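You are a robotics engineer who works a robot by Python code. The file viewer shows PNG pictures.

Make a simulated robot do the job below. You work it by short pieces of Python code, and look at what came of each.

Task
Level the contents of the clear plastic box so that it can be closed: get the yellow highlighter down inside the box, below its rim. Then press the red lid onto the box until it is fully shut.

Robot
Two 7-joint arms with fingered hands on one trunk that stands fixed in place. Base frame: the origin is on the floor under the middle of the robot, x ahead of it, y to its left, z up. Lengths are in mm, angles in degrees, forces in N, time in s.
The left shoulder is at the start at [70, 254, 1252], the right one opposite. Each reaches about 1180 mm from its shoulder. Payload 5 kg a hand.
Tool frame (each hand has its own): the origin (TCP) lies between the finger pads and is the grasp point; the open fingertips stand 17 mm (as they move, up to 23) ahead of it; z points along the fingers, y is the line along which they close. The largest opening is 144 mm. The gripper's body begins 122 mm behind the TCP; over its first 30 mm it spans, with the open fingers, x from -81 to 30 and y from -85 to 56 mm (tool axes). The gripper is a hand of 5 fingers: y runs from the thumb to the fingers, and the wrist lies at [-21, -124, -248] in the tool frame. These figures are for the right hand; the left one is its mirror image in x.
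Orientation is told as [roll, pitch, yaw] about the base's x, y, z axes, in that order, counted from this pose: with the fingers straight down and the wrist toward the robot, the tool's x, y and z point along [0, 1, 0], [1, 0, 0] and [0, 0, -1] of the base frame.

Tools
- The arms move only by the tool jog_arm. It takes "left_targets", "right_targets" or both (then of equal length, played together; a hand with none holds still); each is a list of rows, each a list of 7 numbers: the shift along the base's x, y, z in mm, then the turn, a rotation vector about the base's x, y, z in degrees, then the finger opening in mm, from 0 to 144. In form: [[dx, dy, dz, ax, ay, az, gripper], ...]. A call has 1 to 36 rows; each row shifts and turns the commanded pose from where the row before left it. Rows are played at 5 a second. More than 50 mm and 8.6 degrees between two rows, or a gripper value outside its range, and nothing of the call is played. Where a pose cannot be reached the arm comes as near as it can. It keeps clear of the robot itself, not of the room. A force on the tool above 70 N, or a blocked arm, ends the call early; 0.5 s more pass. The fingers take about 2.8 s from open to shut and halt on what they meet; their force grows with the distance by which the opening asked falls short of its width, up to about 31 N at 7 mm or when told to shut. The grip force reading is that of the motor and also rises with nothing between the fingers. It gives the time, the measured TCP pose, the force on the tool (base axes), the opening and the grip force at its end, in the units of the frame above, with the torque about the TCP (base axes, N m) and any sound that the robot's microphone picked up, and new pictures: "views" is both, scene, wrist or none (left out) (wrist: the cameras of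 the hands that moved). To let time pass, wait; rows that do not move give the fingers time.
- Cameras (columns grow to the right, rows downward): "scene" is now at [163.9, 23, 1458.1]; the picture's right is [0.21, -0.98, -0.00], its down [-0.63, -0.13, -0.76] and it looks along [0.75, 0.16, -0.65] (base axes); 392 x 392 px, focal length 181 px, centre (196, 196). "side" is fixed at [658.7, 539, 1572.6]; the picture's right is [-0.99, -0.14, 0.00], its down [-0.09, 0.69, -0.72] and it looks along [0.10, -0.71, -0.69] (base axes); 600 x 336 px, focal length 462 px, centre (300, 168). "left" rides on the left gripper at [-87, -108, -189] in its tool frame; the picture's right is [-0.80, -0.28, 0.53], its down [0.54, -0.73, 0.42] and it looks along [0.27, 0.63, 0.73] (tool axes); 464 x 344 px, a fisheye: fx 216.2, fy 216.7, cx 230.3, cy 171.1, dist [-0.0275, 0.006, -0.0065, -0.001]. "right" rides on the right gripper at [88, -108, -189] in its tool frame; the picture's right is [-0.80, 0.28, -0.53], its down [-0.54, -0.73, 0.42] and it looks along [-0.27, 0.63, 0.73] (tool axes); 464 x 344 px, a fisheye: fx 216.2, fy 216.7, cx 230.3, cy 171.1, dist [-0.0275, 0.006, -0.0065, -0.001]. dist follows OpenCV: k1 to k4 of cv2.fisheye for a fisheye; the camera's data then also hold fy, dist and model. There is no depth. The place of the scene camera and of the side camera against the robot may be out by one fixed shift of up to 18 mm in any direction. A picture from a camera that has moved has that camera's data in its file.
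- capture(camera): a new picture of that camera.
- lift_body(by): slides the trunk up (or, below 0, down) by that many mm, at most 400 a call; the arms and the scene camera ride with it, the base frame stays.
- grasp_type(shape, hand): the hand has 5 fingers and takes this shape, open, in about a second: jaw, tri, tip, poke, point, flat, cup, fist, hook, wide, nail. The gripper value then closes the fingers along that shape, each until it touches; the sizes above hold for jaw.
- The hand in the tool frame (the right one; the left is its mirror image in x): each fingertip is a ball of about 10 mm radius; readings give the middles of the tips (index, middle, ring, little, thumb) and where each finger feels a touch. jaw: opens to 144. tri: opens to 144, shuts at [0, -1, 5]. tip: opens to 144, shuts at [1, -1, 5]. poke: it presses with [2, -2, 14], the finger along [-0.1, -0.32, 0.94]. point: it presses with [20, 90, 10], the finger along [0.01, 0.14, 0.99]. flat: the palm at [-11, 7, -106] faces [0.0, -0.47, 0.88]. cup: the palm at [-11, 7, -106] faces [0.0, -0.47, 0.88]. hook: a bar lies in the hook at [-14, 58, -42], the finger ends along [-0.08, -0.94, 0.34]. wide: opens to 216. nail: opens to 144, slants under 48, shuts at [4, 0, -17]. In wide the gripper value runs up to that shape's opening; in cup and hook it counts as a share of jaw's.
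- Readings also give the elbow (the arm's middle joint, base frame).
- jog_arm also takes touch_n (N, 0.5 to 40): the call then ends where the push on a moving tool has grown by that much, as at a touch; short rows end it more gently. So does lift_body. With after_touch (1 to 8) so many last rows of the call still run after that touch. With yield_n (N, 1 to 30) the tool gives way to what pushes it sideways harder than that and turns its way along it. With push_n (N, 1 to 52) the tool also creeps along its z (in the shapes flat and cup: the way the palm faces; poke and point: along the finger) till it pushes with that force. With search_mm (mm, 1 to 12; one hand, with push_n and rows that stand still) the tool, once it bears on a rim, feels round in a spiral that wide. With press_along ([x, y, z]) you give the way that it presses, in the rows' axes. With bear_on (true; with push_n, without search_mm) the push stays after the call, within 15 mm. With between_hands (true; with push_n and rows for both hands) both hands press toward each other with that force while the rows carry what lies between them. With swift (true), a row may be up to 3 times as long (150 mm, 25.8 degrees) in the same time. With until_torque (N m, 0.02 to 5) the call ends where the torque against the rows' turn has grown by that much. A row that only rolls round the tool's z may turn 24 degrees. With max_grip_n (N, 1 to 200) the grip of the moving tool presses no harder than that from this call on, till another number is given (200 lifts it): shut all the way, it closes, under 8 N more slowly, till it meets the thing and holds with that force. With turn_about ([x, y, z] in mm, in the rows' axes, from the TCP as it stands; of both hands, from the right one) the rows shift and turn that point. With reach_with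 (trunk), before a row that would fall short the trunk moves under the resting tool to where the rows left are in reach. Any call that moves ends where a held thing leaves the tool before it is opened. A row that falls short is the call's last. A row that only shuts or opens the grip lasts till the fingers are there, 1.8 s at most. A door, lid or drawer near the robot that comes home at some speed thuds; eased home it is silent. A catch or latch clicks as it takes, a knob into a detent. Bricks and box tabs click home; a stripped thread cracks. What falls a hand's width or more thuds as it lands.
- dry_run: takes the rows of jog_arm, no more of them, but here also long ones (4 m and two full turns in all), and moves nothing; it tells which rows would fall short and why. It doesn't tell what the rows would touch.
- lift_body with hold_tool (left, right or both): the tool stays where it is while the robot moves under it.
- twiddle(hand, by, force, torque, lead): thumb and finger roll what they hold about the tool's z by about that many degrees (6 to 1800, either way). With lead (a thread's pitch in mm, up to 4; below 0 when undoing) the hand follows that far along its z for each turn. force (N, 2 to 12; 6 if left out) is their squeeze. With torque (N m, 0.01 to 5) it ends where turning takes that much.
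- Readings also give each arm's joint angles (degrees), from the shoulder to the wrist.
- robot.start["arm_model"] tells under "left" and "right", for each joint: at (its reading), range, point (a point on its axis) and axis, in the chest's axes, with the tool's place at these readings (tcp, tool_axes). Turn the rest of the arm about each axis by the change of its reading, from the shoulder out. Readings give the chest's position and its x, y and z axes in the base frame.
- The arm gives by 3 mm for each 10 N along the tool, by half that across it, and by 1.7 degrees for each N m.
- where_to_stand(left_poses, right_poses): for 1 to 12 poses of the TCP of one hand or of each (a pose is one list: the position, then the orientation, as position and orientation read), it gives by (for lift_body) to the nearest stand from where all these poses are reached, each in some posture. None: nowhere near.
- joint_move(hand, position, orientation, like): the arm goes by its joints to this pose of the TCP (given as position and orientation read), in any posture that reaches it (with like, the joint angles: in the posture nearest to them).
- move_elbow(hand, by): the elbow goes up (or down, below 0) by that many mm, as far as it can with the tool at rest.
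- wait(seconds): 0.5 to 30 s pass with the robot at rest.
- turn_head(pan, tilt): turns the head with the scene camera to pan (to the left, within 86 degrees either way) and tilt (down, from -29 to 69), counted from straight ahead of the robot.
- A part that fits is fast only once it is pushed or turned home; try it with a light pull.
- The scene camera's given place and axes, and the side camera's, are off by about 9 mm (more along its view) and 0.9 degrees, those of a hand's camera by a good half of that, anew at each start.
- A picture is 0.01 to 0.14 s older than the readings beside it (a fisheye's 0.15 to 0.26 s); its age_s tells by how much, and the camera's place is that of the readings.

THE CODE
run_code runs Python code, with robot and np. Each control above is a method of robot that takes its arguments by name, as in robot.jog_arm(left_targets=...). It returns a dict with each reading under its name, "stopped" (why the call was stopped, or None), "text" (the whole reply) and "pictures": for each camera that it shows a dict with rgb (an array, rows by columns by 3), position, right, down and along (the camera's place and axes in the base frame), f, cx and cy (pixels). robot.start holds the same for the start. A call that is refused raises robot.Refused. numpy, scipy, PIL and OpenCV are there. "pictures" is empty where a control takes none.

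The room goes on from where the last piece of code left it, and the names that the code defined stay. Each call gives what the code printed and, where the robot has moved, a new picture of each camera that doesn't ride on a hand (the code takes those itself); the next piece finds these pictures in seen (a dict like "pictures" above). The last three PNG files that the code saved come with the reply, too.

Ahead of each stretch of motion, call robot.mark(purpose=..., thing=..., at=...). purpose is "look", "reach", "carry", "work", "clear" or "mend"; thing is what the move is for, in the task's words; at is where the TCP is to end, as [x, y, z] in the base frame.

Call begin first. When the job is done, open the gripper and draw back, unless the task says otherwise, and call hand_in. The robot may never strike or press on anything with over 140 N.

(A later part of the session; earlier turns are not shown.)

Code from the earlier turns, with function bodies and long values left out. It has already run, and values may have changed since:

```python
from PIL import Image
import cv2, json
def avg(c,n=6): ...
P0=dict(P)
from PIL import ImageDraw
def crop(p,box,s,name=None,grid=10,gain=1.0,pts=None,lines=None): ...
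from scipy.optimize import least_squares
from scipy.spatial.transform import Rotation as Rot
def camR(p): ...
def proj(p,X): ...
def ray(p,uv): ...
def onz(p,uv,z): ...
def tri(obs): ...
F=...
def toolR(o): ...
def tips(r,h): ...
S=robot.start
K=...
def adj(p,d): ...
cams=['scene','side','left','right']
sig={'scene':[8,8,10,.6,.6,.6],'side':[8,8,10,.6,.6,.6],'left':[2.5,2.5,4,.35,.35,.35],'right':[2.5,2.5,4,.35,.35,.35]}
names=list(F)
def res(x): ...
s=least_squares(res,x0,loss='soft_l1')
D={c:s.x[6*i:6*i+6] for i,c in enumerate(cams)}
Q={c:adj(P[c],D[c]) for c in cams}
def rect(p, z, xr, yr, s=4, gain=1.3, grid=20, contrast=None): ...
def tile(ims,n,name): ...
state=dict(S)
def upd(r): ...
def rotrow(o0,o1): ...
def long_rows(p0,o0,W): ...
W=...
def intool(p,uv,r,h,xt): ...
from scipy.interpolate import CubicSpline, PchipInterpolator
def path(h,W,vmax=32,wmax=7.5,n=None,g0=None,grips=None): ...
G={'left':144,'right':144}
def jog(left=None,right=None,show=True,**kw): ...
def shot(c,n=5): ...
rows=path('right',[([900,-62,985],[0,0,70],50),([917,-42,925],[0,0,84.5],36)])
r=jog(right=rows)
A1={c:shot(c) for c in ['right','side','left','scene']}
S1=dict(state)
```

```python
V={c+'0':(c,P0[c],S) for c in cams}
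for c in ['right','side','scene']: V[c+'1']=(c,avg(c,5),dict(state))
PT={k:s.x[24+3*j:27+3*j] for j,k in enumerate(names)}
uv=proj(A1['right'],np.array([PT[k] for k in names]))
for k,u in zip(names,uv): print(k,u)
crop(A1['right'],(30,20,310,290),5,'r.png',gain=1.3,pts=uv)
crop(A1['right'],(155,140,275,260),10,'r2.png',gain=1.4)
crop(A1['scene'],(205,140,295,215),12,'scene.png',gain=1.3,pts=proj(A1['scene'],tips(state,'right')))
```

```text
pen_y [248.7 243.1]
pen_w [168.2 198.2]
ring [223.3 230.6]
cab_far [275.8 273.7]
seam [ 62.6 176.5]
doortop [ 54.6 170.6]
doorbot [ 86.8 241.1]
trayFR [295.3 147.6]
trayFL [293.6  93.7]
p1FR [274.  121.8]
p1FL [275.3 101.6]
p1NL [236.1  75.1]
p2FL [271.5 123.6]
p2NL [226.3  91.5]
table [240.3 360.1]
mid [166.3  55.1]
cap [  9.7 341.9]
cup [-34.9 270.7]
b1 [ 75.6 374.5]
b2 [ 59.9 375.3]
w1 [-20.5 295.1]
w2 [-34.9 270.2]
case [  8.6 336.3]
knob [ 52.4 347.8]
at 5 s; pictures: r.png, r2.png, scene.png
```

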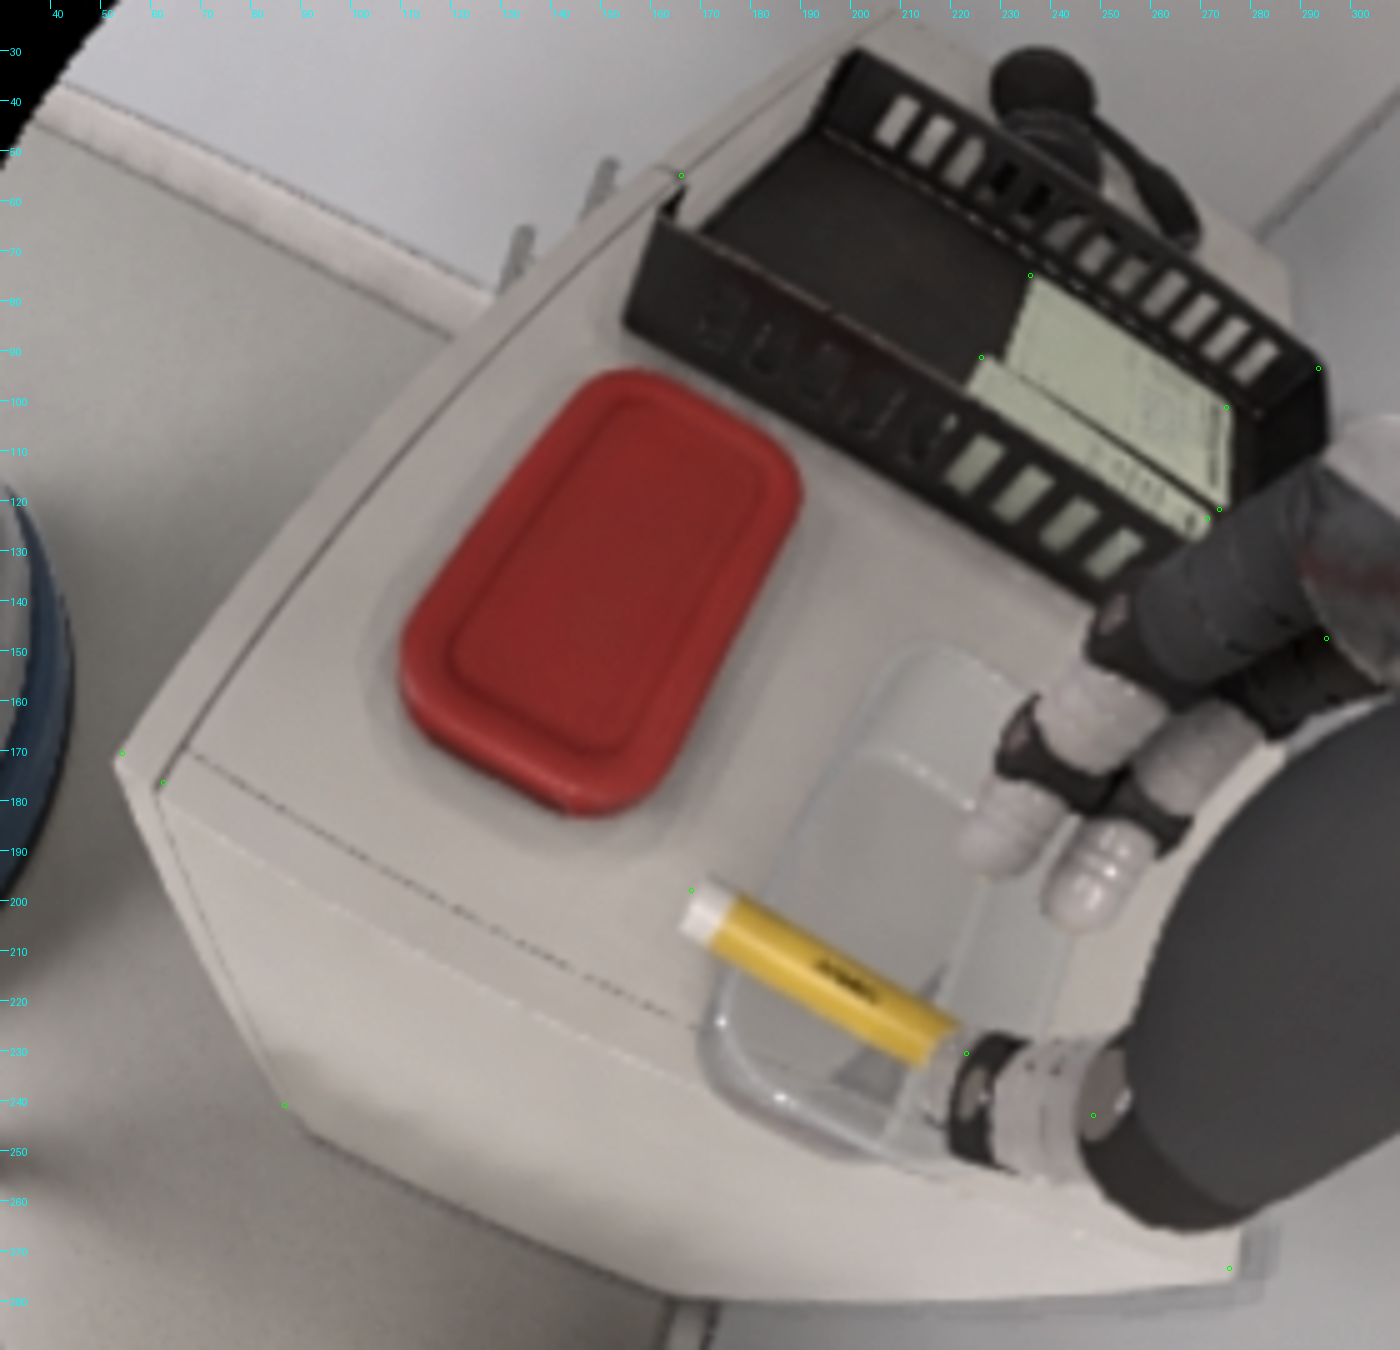

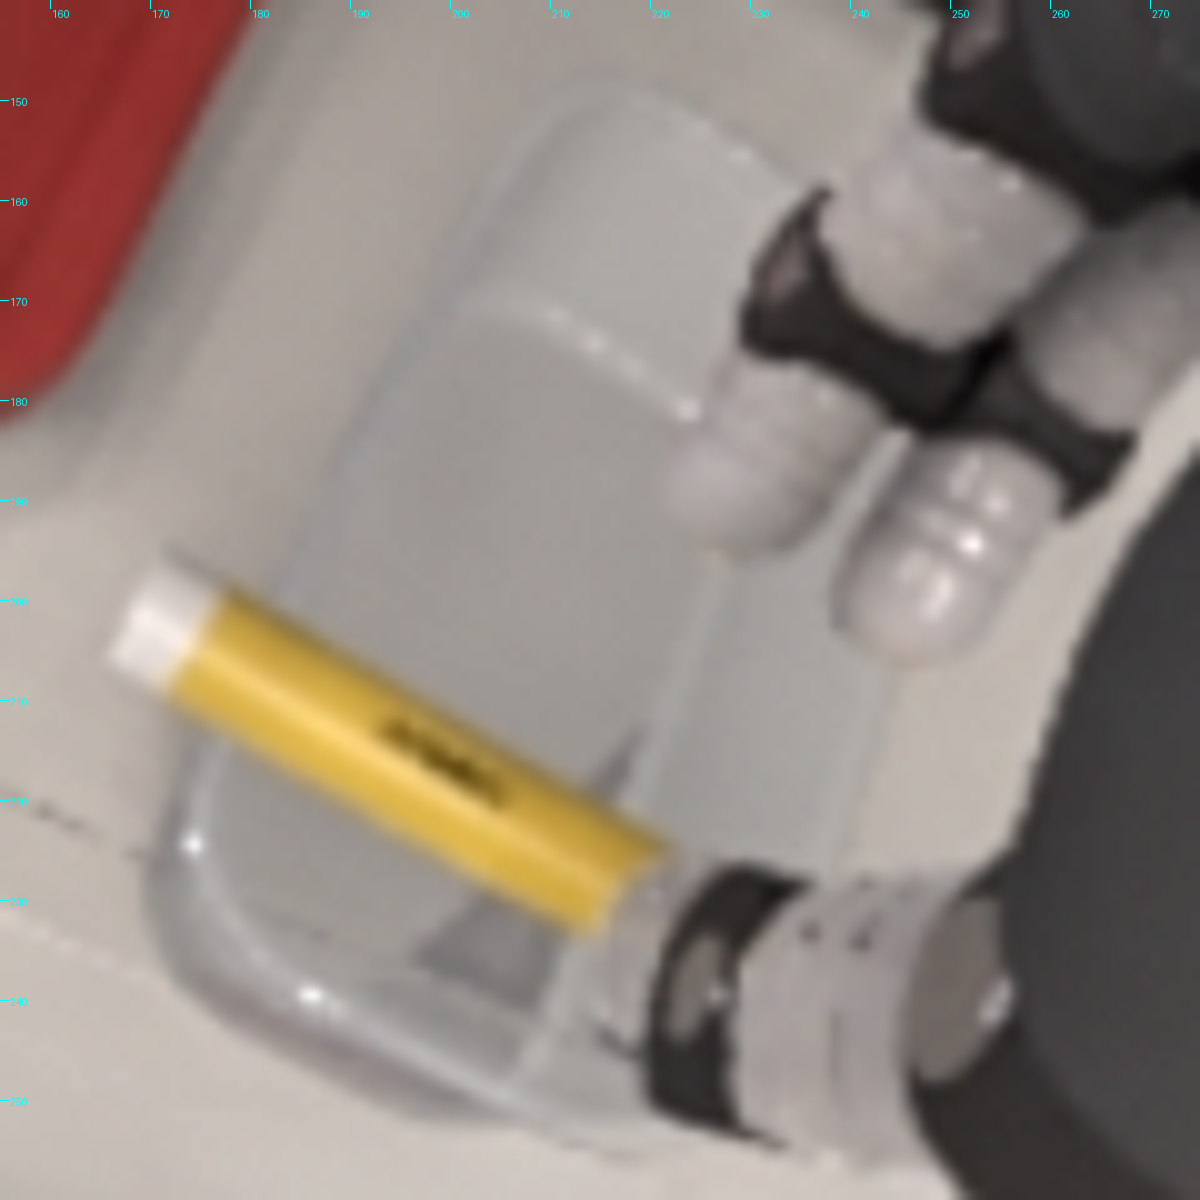

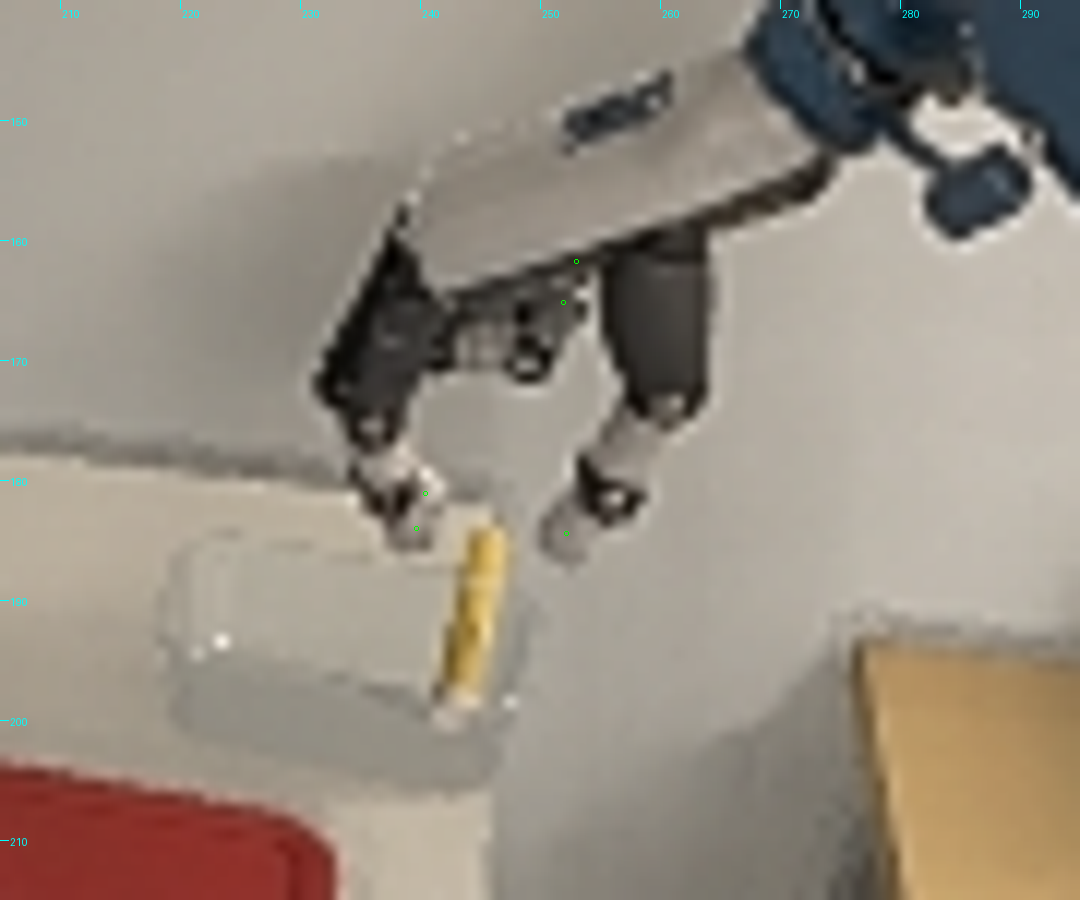

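```python
OB={k:{c+'0':uv for c,uv in F[k].items()} for k in F}
for k,uv in {'pen_w':(168.6,200.8),'cab_far':(277.5,275.7),'seam':(61,178),'doortop':(52.6,172.3),'trayFL':(295,92.5),'p1FR':(275.3,121.6),'p1FL':(276.3,100.6),'p1NL':(236.2,74.6),'p2FL':(272.5,123.6),'p2NL':(226.4,91),'mid':(165.5,55)}.items(): OB[k]['right1']=uv
OB['pen_y']['scene1']=(245.7,183.6); OB['table']['scene1']=(276.2,193.5)
KN=[(X,c+'0',uv,0.8) for X,c,uv in K]
t1=tips(S1,'right')
KN+=[(t1[0],'right1',(229.3,188.6),.7),(t1[1],'right1',(246,198.8),.7),(t1[4],'side1',(211.2,176.5),.6),(t1[4],'scene1',(252.2,184.6),.5),(t1[0],'scene1',(239.3,184),.5)]
def BA(verbose=True):
    global D,PT,VQ
    names=list(OB); vn=[v for v in V if V[v][0] in('left','right')]
    X0=[PT[k] if k in PT else tri([(adj(V[v][1],D[V[v][0]]),uv) for v,uv in OB[k].items()])[0] for k in names]
    x0=np.r_[np.concatenate([D[c] for c in cams]),np.zeros(6*len(vn)),np.concatenate(X0)]; o=24+6*len(vn)
    def mk(x):
        Qv={v:adj(V[v][1],x[6*cams.index(V[v][0]):][:6]) for v in V}
        for i,v in enumerate(vn): Qv[v]=adj(Qv[v],x[24+6*i:30+6*i])
        return Qv
    def res(x):
        Qv=mk(x); r=[x[6*i:6*i+6]/sig[c] for i,c in enumerate(cams)]
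        r+=[x[24+6*i:30+6*i]/[.5,.5,.5,.1,.1,.1] for i in range(len(vn))]
        for v in V:
            js=[j for j,k in enumerate(names) if v in OB[k]]
            if js: r.append(((proj(Qv[v],x[o:].reshape(-1,3)[js])-np.array([OB[names[j]][v] for j in js]))/0.45).ravel())
        for X,v,uv,sg in KN: r.append((proj(Qv[v],X)[0]-uv)/sg)
        return np.concatenate(r)
    s=least_squares(res,x0,loss='soft_l1',f_scale=2)
    D={c:s.x[6*i:6*i+6] for i,c in enumerate(cams)}; VQ=mk(s.x); PT={k:s.x[o+3*j:o+3*j+3] for j,k in enumerate(names)}
    for c in cams: print(c,D[c].round(2).tolist())
    if verbose:
        for k in names: print(k,PT[k],[(proj(VQ[v],PT[k])[0]-uv).round(1).tolist() for v,uv in OB[k].items()])
        for X,v,uv,sg in KN: print(v,proj(VQ[v],X)[0]-uv)
BA()
tile([rect(VQ[c],858,(830,1000),(-100,130),s=3,contrast=2.5) for c in ['right1','side1','left0','right0']],2,'a.png')
tile([rect(VQ[c],866,(830,1000),(-100,130),s=3) for c in ['right1','side0','left0','right0']],2,'b.png')
```

```text
scene [-7.03, 3.36, 19.65, -0.01, 0.85, -0.19]
side [5.43, 8.89, 1.08, 0.05, -0.12, -0.16]
left [1.39, -2.82, 10.03, 0.59, -0.01, 0.06]
right [-2.5, 5.6, 4.32, 0.11, 0.37, -0.35]
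pen_y [978.5 -49.  872. ] [[-0.2, -0.4], [-0.0, 0.0], [-0.1, -0.1], [-0.2, 0.4], [-0.1, 0.6]]
pen_w [855.1 -37.4 869.1] [[-0.3, 0.2], [-0.4, -0.2], [0.2, 0.4], [0.2, -0.8], [-0.4, -0.1]]
ring [936.7 -45.9 870.5] [[-0.3, -0.4], [0.3, 0.6], [-0.2, -0.1]]
cab_far [1100.2  -60.5  801.4] [[-0.0, 0.2], [0.6, -0.2], [0.1, -0.2], [0.1, 0.1], [-0.2, -0.2]]
seam [699.5 -58.9 800.5] [[-0.1, -0.5], [-0.0, 0.3], [0.2, -0.4], [0.4, 0.3], [0.2, 0.0]]
doortop [681.6 -58.3 799.4] [[-0.2, -0.2], [-0.2, 0.6], [0.3, -0.2], [0.2, -0.0], [0.4, -0.0]]
doorbot [681.  -59.6  91.6] [[0.1, 0.3], [-0.0, -0.2], [0.4, -0.0]]
trayFR [1066.3  202.   866.7] [[-0.0, -0.1], [0.0, 0.0], [-0.2, 0.2]]
trayFL [1069.4  450.9  863.8] [[-0.1, -0.5], [-0.2, -0.2], [-0.4, 0.2], [-0.3, 0.2]]
p1FR [1043.1  329.9  807.7] [[-0.2, -0.3], [-0.0, -0.1], [-0.0, 0.4], [-0.2, 0.1]]
p1FL [1041.2  436.4  807.5] [[0.3, 0.0], [-0.1, -0.3], [-0.3, -0.3], [-0.1, 0.2]]
p1NL [892.6 432.5 805.1] [[0.1, 0.2], [-0.1, 0.2], [0.2, -0.3], [0.3, 0.0]]
p2FL [1036.6  317.8  805.3] [[0.2, 0.3], [0.1, -0.3], [0.1, -0.1], [-0.0, -0.0]]
p2NL [885.7 326.2 804.5] [[0.2, -0.1], [-0.2, 0.2], [-0.3, -0.0], [0.2, 0.0]]
table [1105.  -251.8  740.8] [[-0.1, 0.1], [0.3, -0.3], [-0.5, 0.2], [0.2, 0.1], [0.4, -0.1]]
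mid [698.6 335.3 800.2] [[0.1, 0.3], [0.5, -0.1], [0.3, -0.0]]
cap [ 721.  -320.9  955.5] [[0.1, 0.4], [0.3, -0.5]]
cup [ 580.7 -329.7  850.8] [[-0.2, 0.2], [0.1, -0.2], [-0.0, 0.3]]
b1 [ 670.5 -797.6  731.8] [[-0.2, -0.1], [-0.1, 0.2]]
b2 [ 662.  -720.6  734.3] [[0.1, 0.0], [0.1, -0.1]]
w1 [ 482.  -496.6  740.1] [[-0.1, -0.3], [-0.3, 0.3]]
w2 [ 489.6 -392.9  738.5] [[0.0, 0.0], [0.0, -0.0]]
case [ 576.1 -553.4  758.1] [[-0.1, -0.3], [-0.2, 0.2]]
knob [ 616.  -655.9  798. ] [[0.1, 0.0], [0.0, -0.1]]
side0 [0.4 0.1]
scene0 [-0.9  0.1]
side0 [-0.1  0.4]
scene0 [0.4 0.2]
scene0 [0.2 0.6]
scene0 [-0.7 -0.7]
scene0 [0.3 0.8]
scene0 [-0.6  0.5]
right1 [-0.3 -0.3]
right1 [-0.1 -0. ]
side1 [ 0.3 -0. ]
scene1 [-0.1  0. ]
scene1 [0.3 0.2]
at 5 s; pictures: a.png, b.png
```

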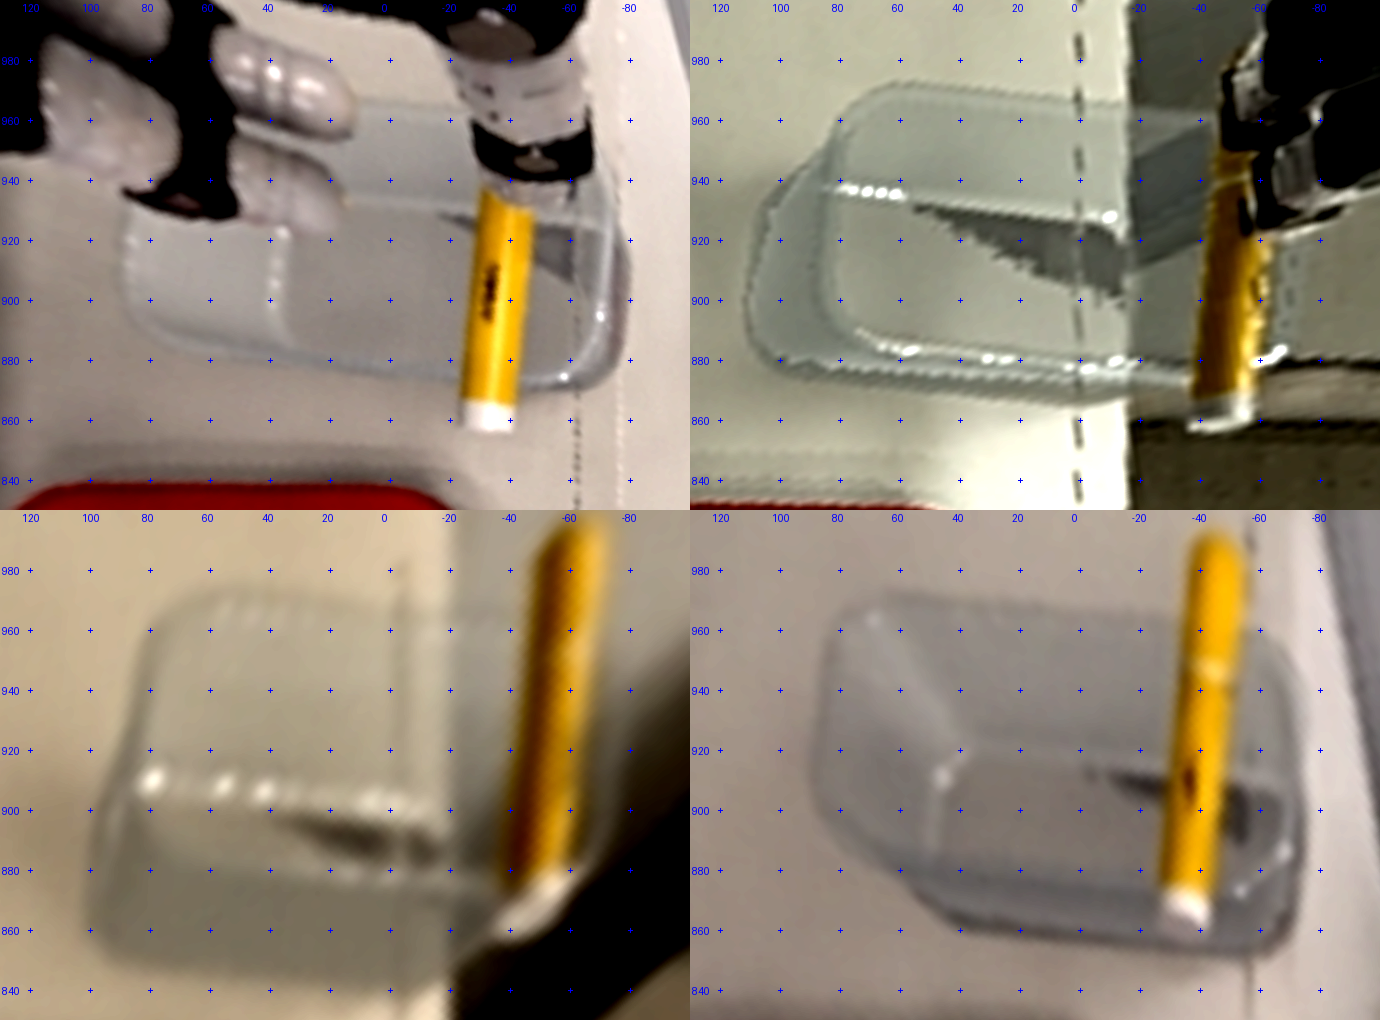

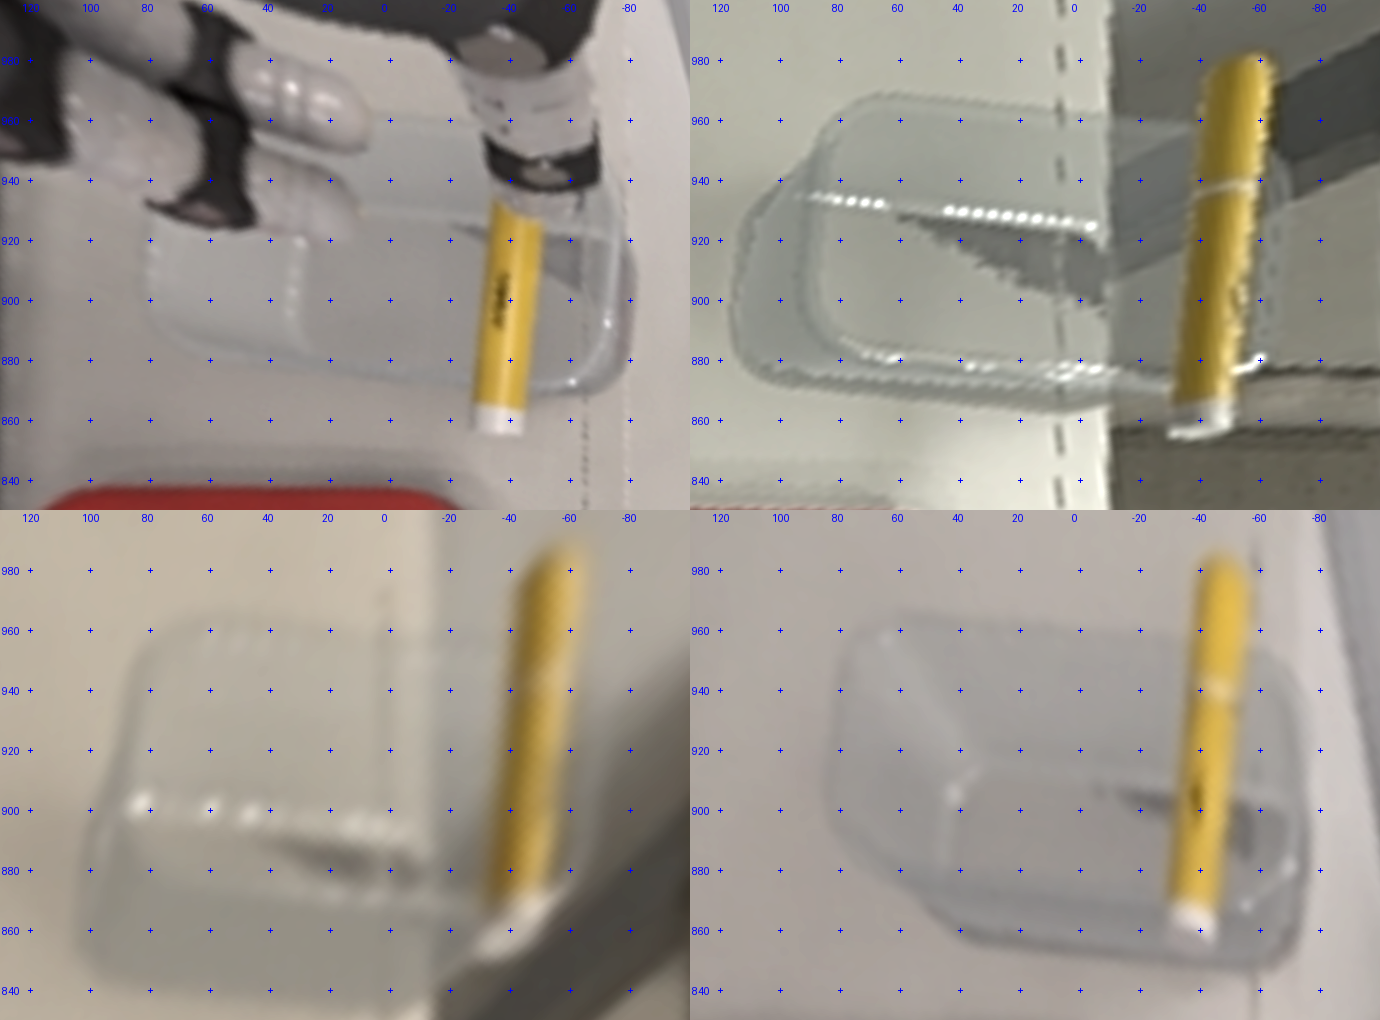

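```python
robot.mark(purpose='reach',thing='yellow highlighter',at=[917,-43,875])
rows=path('right',[([917,-43,875],[0,0,84.6],28)],n=6)
r=jog(right=rows,touch_n=2.5)
if not r['stopped']:
    r=jog(right=[[0,0,0,0,0,0,0],[0,0,0,0,0,0,0]],max_grip_n=9)
A2={c:shot(c) for c in ['right','side']}; S2=dict(state)
crop(A2['right'],(130,120,310,290),7,'r.png',gain=1.3,pts=proj(A2['right'],tips(state,'right')))
crop(A2['side'],(140,130,290,290),6,'side.png',gain=1.2)
```

```text
time_s: 7.9
left_position: [630.0, 363.2, 1071.1]
left_orientation: [-0.1, 0.2, -0.1]
left_wrist_force: [0.1, 1.0, 0.4]
left_moment: [-0.03, 0.01, -0.01]
left_grip_width: 143.6
left_gripper_force: 0.1
left_shape: jaw
left_fingertips: [[-9.0, 80.9, 5.6], [16.3, 82.5, 5.8], [39.1, 82.1, 0.4], [61.4, 80.0, -27.6], [-0.3, -82.6, 3.3]]
left_joint angles: [36.4, 51.2, -10.6, 129.0, 52.4, -105.8, 37.0]
left_elbow: [276.1, 614.3, 1035.2]
right_position: [917.3, -43.1, 878.3]
right_orientation: [0.0, 0.4, 84.6]
right_wrist_force: [0.4, -0.4, 1.6]
right_moment: [-0.07, 0.01, 0.03]
right_grip_width: 29.0
right_gripper_force: 0.0
right_shape: tri
right_fingertips: [[12.0, 24.2, 6.7], [-13.3, 24.3, 5.3], [-34.4, -9.7, -76.7], [-52.1, -10.4, -88.4], [-0.5, -26.5, 4.3]]
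right_touch: [-, -, -, -, [4.8, -30.3, 18.2]]
right_joint angles: [67.9, 9.8, -47.3, 43.6, 79.4, -79.9, -63.1]
right_elbow: [510.5, -311.7, 1099.9]
right joints allow a turn about the tool's z of: [170.0, -10.0]
trunk travel left (down, up): [-350.0, 590.0]
chest position: [6.1, 2.0, 1252.3]
chest axes: [[1.0, 0.0, -0.0061], [0.0, 1.0, -0.0016], [0.0061, 0.0016, 1.0]]
head pan, tilt: [11.9, 39.9]
stopped in row 6 (right hand): the force on the tool changed by as much as was asked; the commanded pose now lies on the row's line, as far along as the tool got
at 8 s; pictures: scene, side, r.png, side.png
```

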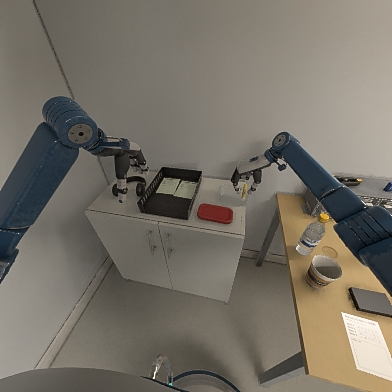

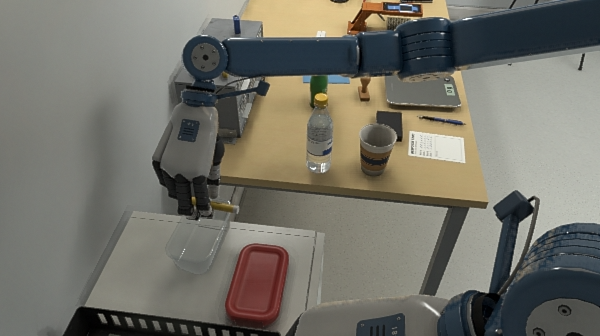

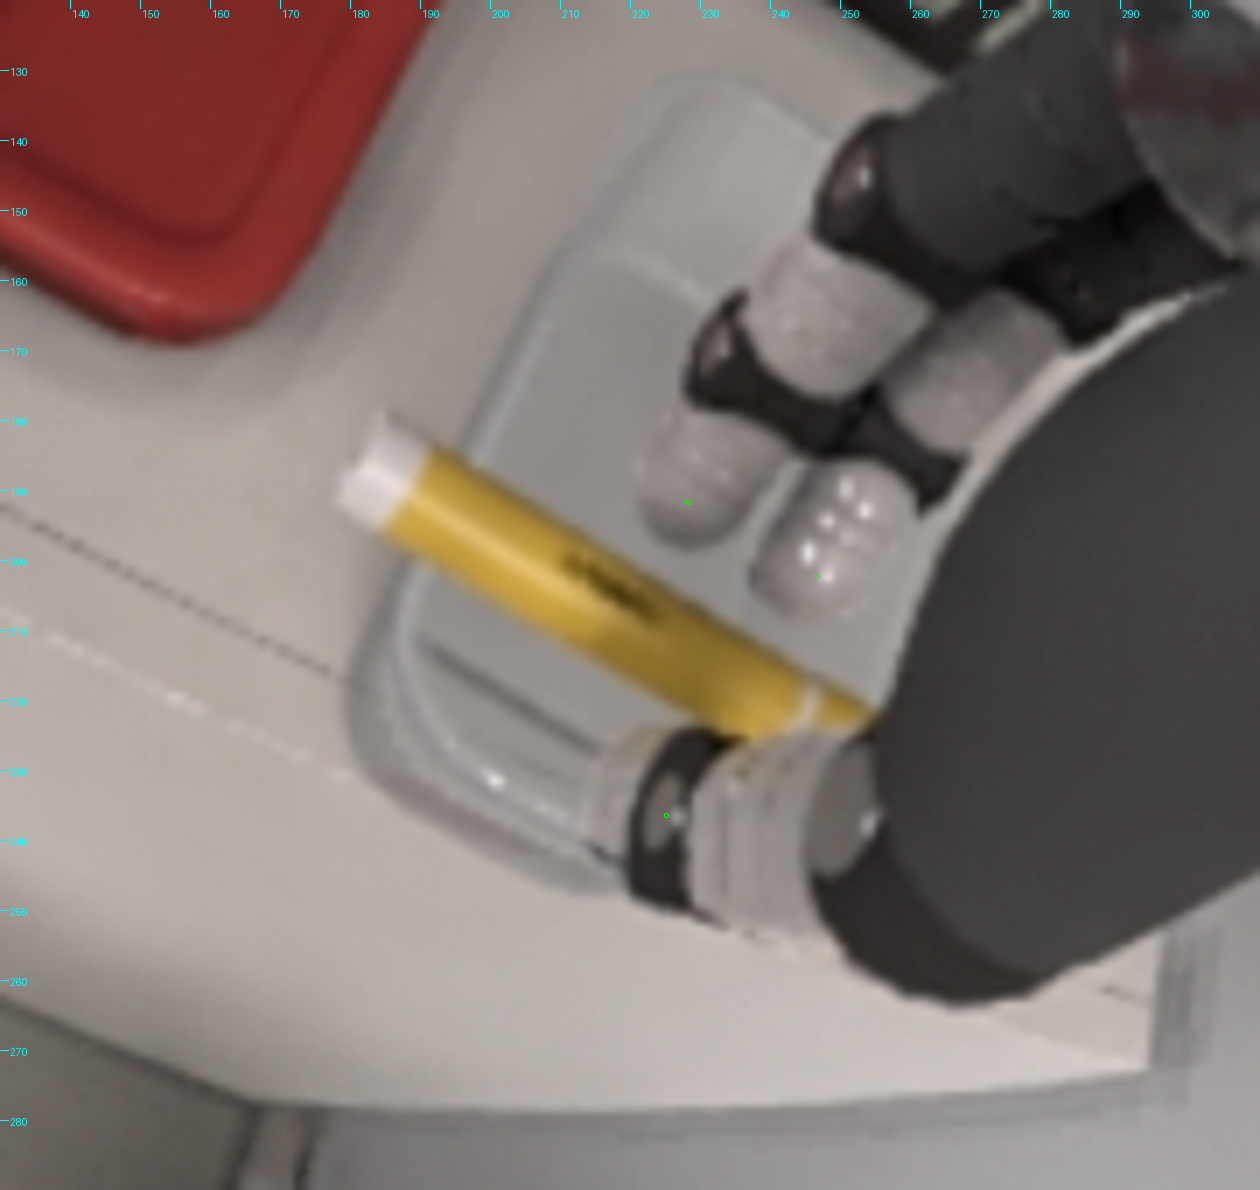

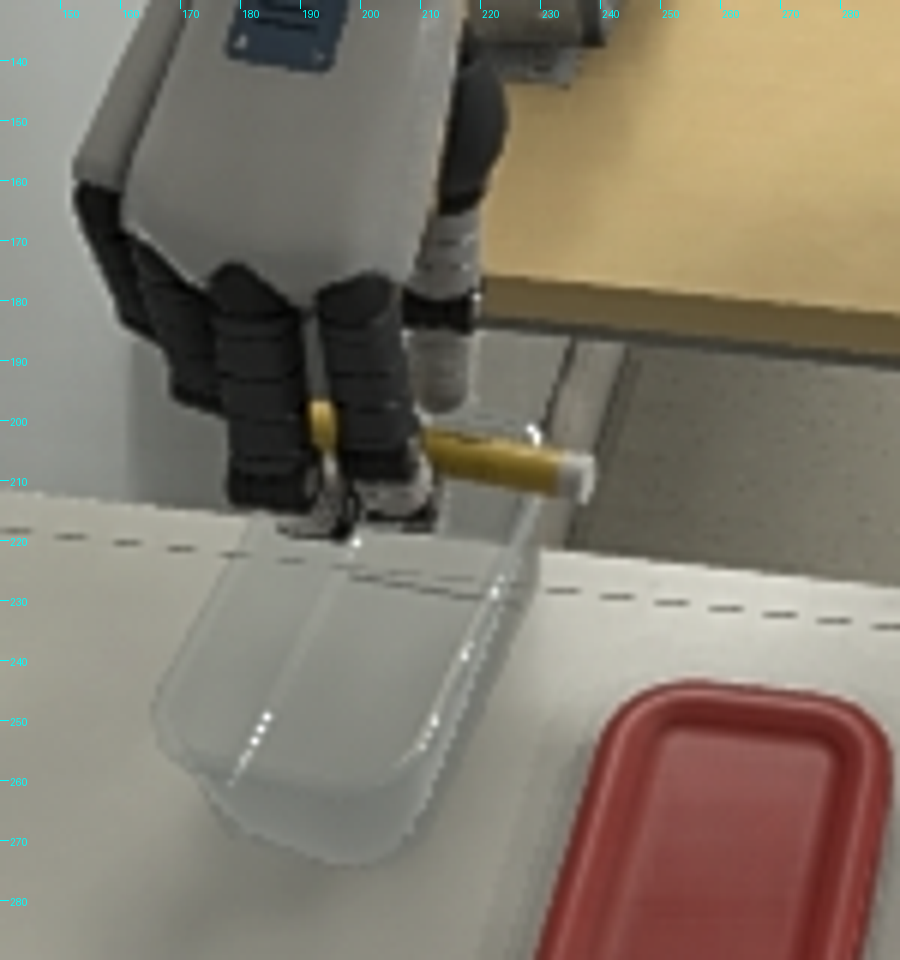

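```python
r=jog(right=[[0,1,0.7,0,0,0,24],[0,0,0,0,0,0,0],[0,0,0,0,0,0,0]],max_grip_n=9)
A2={c:shot(c) for c in ['right','side']}; S2=dict(state)
crop(A2['right'],(130,120,310,290),7,'r.png',gain=1.3,pts=proj(A2['right'],tips(state,'right')))
crop(A2['side'],(140,130,290,290),6,'side.png',gain=1.2)
```

```text
time_s: 9.9
left_position: [630.0, 363.1, 1071.2]
left_orientation: [-0.1, 0.2, -0.1]
left_wrist_force: [-0.8, -0.3, -0.1]
left_mean force: [0.07, -0.15, -0.28]
left_moment: [-0.01, -0.01, 0.02]
left_grip_width: 143.6
left_gripper_force: 0.0
left_shape: jaw
left_fingertips: [[-9.0, 80.9, 5.6], [16.3, 82.5, 5.8], [39.1, 82.1, 0.4], [61.4, 80.0, -27.6], [-0.3, -82.6, 3.3]]
left_joint angles: [36.4, 51.2, -10.6, 129.0, 52.4, -105.8, 37.0]
left_elbow: [276.1, 614.3, 1035.2]
right_position: [918.4, -40.2, 877.8]
right_orientation: [0.0, 0.3, 84.5]
right_wrist_force: [-0.2, 0.2, -1.2]
right_mean force: [-0.13, 0.3, 0.32]
right_moment: [-0.02, 0.01, -0.03]
right_grip_width: 11.4
right_gripper_force: 8.9
right_shape: tri
right_fingertips: [[12.0, 14.1, 6.0], [-12.4, 13.6, 4.5], [-34.8, -9.5, -83.0], [-50.5, -11.7, -93.4], [-0.3, -17.4, 3.7]]
right_touch: [[12.5, 6.9, 8.5], [-12.2, 6.6, 8.2], -, -, [-0.6, -9.0, 6.8]]
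right_joint angles: [67.9, 9.7, -47.2, 43.5, 79.4, -79.9, -63.1]
right_elbow: [507.6, -306.1, 1098.0]
right joints allow a turn about the tool's z of: [170.0, -10.0]
trunk travel left (down, up): [-350.0, 590.0]
chest position: [6.3, 2.0, 1252.3]
chest axes: [[1.0, 0.0, -0.0062], [0.0, 1.0, -0.0016], [0.0062, 0.0016, 1.0]]
head pan, tilt: [11.9, 39.9]
at 10 s; pictures: scene, side, r.png, side.png
```

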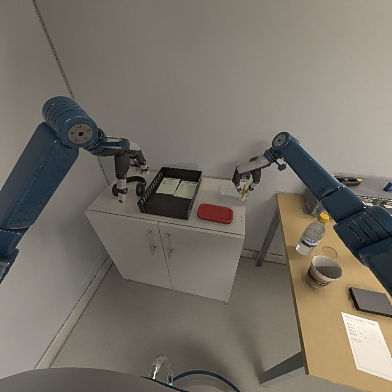

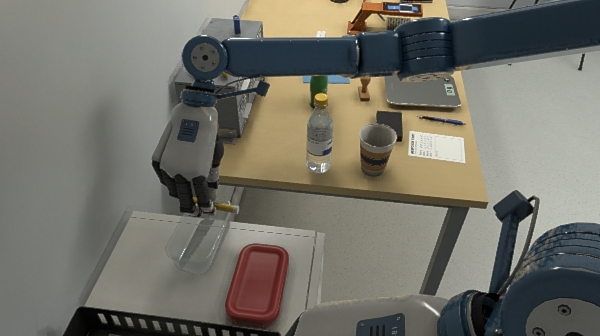

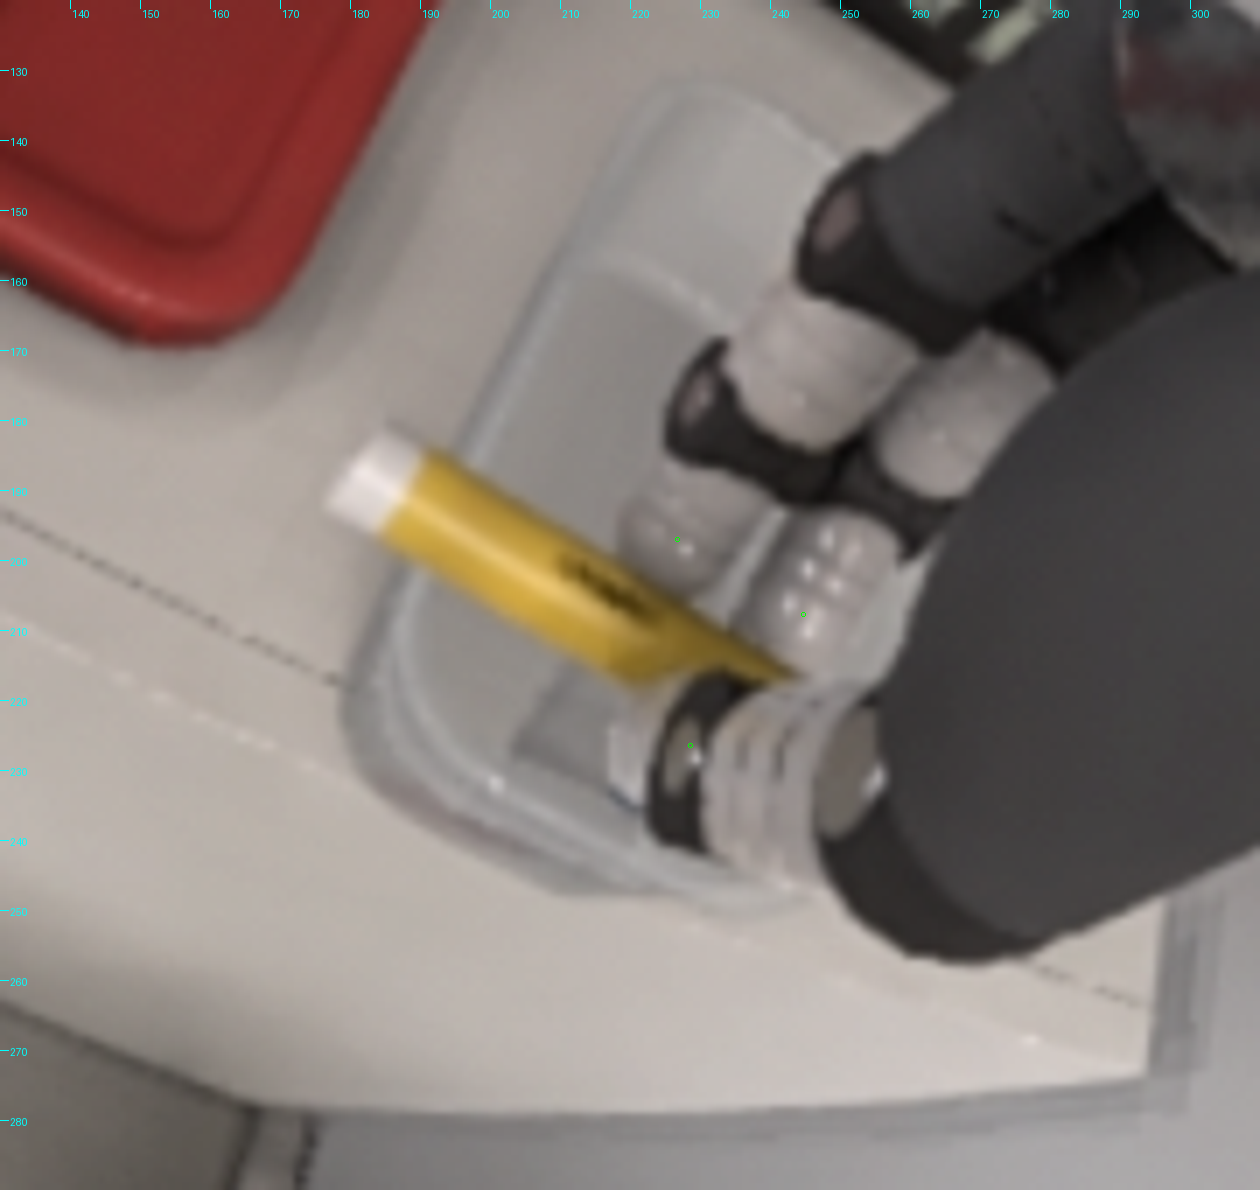

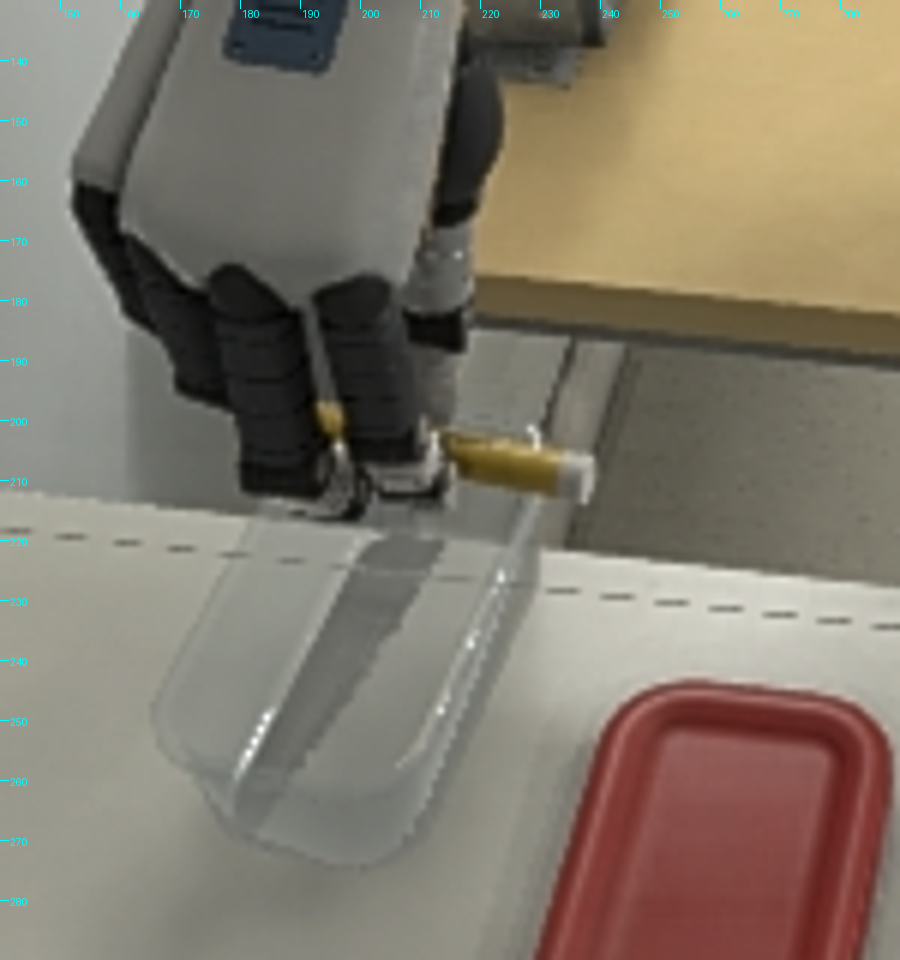

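```python
robot.mark(purpose='carry',thing='yellow highlighter',at=[917,5,882])
rows=[[0,0,6,0,0,0,0]]
sv=list(state['right_position']); state['right_position']=[sv[0],sv[1],sv[2]+6]
rows+=path('right',[([918,-36,898],[0,0,76],0),([917.5,0,898],[0,0,5],0),([917,5,882],[0,0,-5.2],0)],g0=0)
state['right_position']=sv
print(len(rows),robot.dry_run(right_targets=rows)['text'])
r=jog(right=rows)
for c in ['right','side','scene']: V[c+'3']=(c,avg(c,5),dict(state))
A3={c:adj(V[c+'3'][1],D[c]) for c in ['right','side','scene']}; S3=dict(state)
def rrect(cx,cy,z,L,W,r,yaw,n=8):
    pts=[]
    for (sx,sy,a0) in [(1,1,0),(-1,1,90),(-1,-1,180),(1,-1,270)]:
        for a in np.radians(a0+np.linspace(0,90,n)): pts.append([sx*(W/2-r)+r*np.cos(a),sy*(L/2-r)+r*np.sin(a)])
    pts=np.array(pts+[pts[0]]); c,s_=np.cos(np.radians(yaw)),np.sin(np.radians(yaw))
    return np.c_[pts@np.array([[c,s_],[-s_,c]])+[cx,cy],np.full(len(pts),z)]
rim=rrect(918,6.5,860,159,95,24,-5.2)
crop(A3['right'],(130,110,330,300),6,'r.png',gain=1.3,pts=proj(A3['right'],tips(state,'right')),lines=[(proj(A3['right'],rim),(0,255,0))])
crop(A3['side'],(130,130,290,290),7,'side.png',gain=1.2,lines=[(proj(A3['side'],rim),(0,255,0))])
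```

```text
17 every row is in reach
right fingertips at the last pose, as now bent (base frame): [[930.0, 15.0, 877.0], [928.0, -9.0, 878.0], [902.0, -30.0, 967.0], [899.0, -45.0, 976.0], [898.0, 6.0, 879.0]]
time_s: 13.8
left_position: [629.9, 363.2, 1071.2]
left_orientation: [-0.1, 0.2, -0.1]
left_wrist_force: [-0.5, 0.3, -0.6]
left_moment: [0.04, -0.01, -0.02]
left_grip_width: 143.6
left_gripper_force: 0.0
left_shape: jaw
left_fingertips: [[-9.0, 80.9, 5.6], [16.3, 82.5, 5.8], [39.1, 82.1, 0.4], [61.4, 80.0, -27.6], [-0.3, -82.6, 3.3]]
left_joint angles: [36.3, 51.1, -10.6, 129.0, 52.3, -105.8, 37.0]
left_elbow: [276.1, 614.3, 1035.2]
right_position: [914.4, 5.3, 883.1]
right_orientation: [-0.1, -0.3, -5.1]
right_wrist_force: [-0.7, 0.3, -0.2]
right_moment: [-0.04, 0.01, -0.02]
right_grip_width: 10.5
right_gripper_force: 8.5
right_shape: tri
right_fingertips: [[12.0, 14.1, 6.0], [-11.5, 13.9, 6.5], [-36.2, -6.0, -93.6], [-52.1, -8.2, -100.1], [-0.3, -17.4, 3.7]]
right_touch: [[12.1, 6.0, 7.8], [-12.1, 5.8, 8.2], -, -, [-0.3, -8.8, 6.9]]
right_joint angles: [59.6, 9.7, -54.1, 73.9, 21.6, -82.9, 51.2]
right_elbow: [484.1, -305.3, 1037.0]
right joints allow a turn about the tool's z of: [70.0, -100.0]
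trunk travel left (down, up): [-350.0, 590.0]
chest position: [7.1, 2.7, 1253.0]
chest axes: [[1.0, 0.0, -0.0059], [0.0, 1.0, -0.0019], [0.0059, 0.0019, 1.0]]
head pan, tilt: [11.9, 39.9]
at 14 s; pictures: scene, side, r.png, side.png
```

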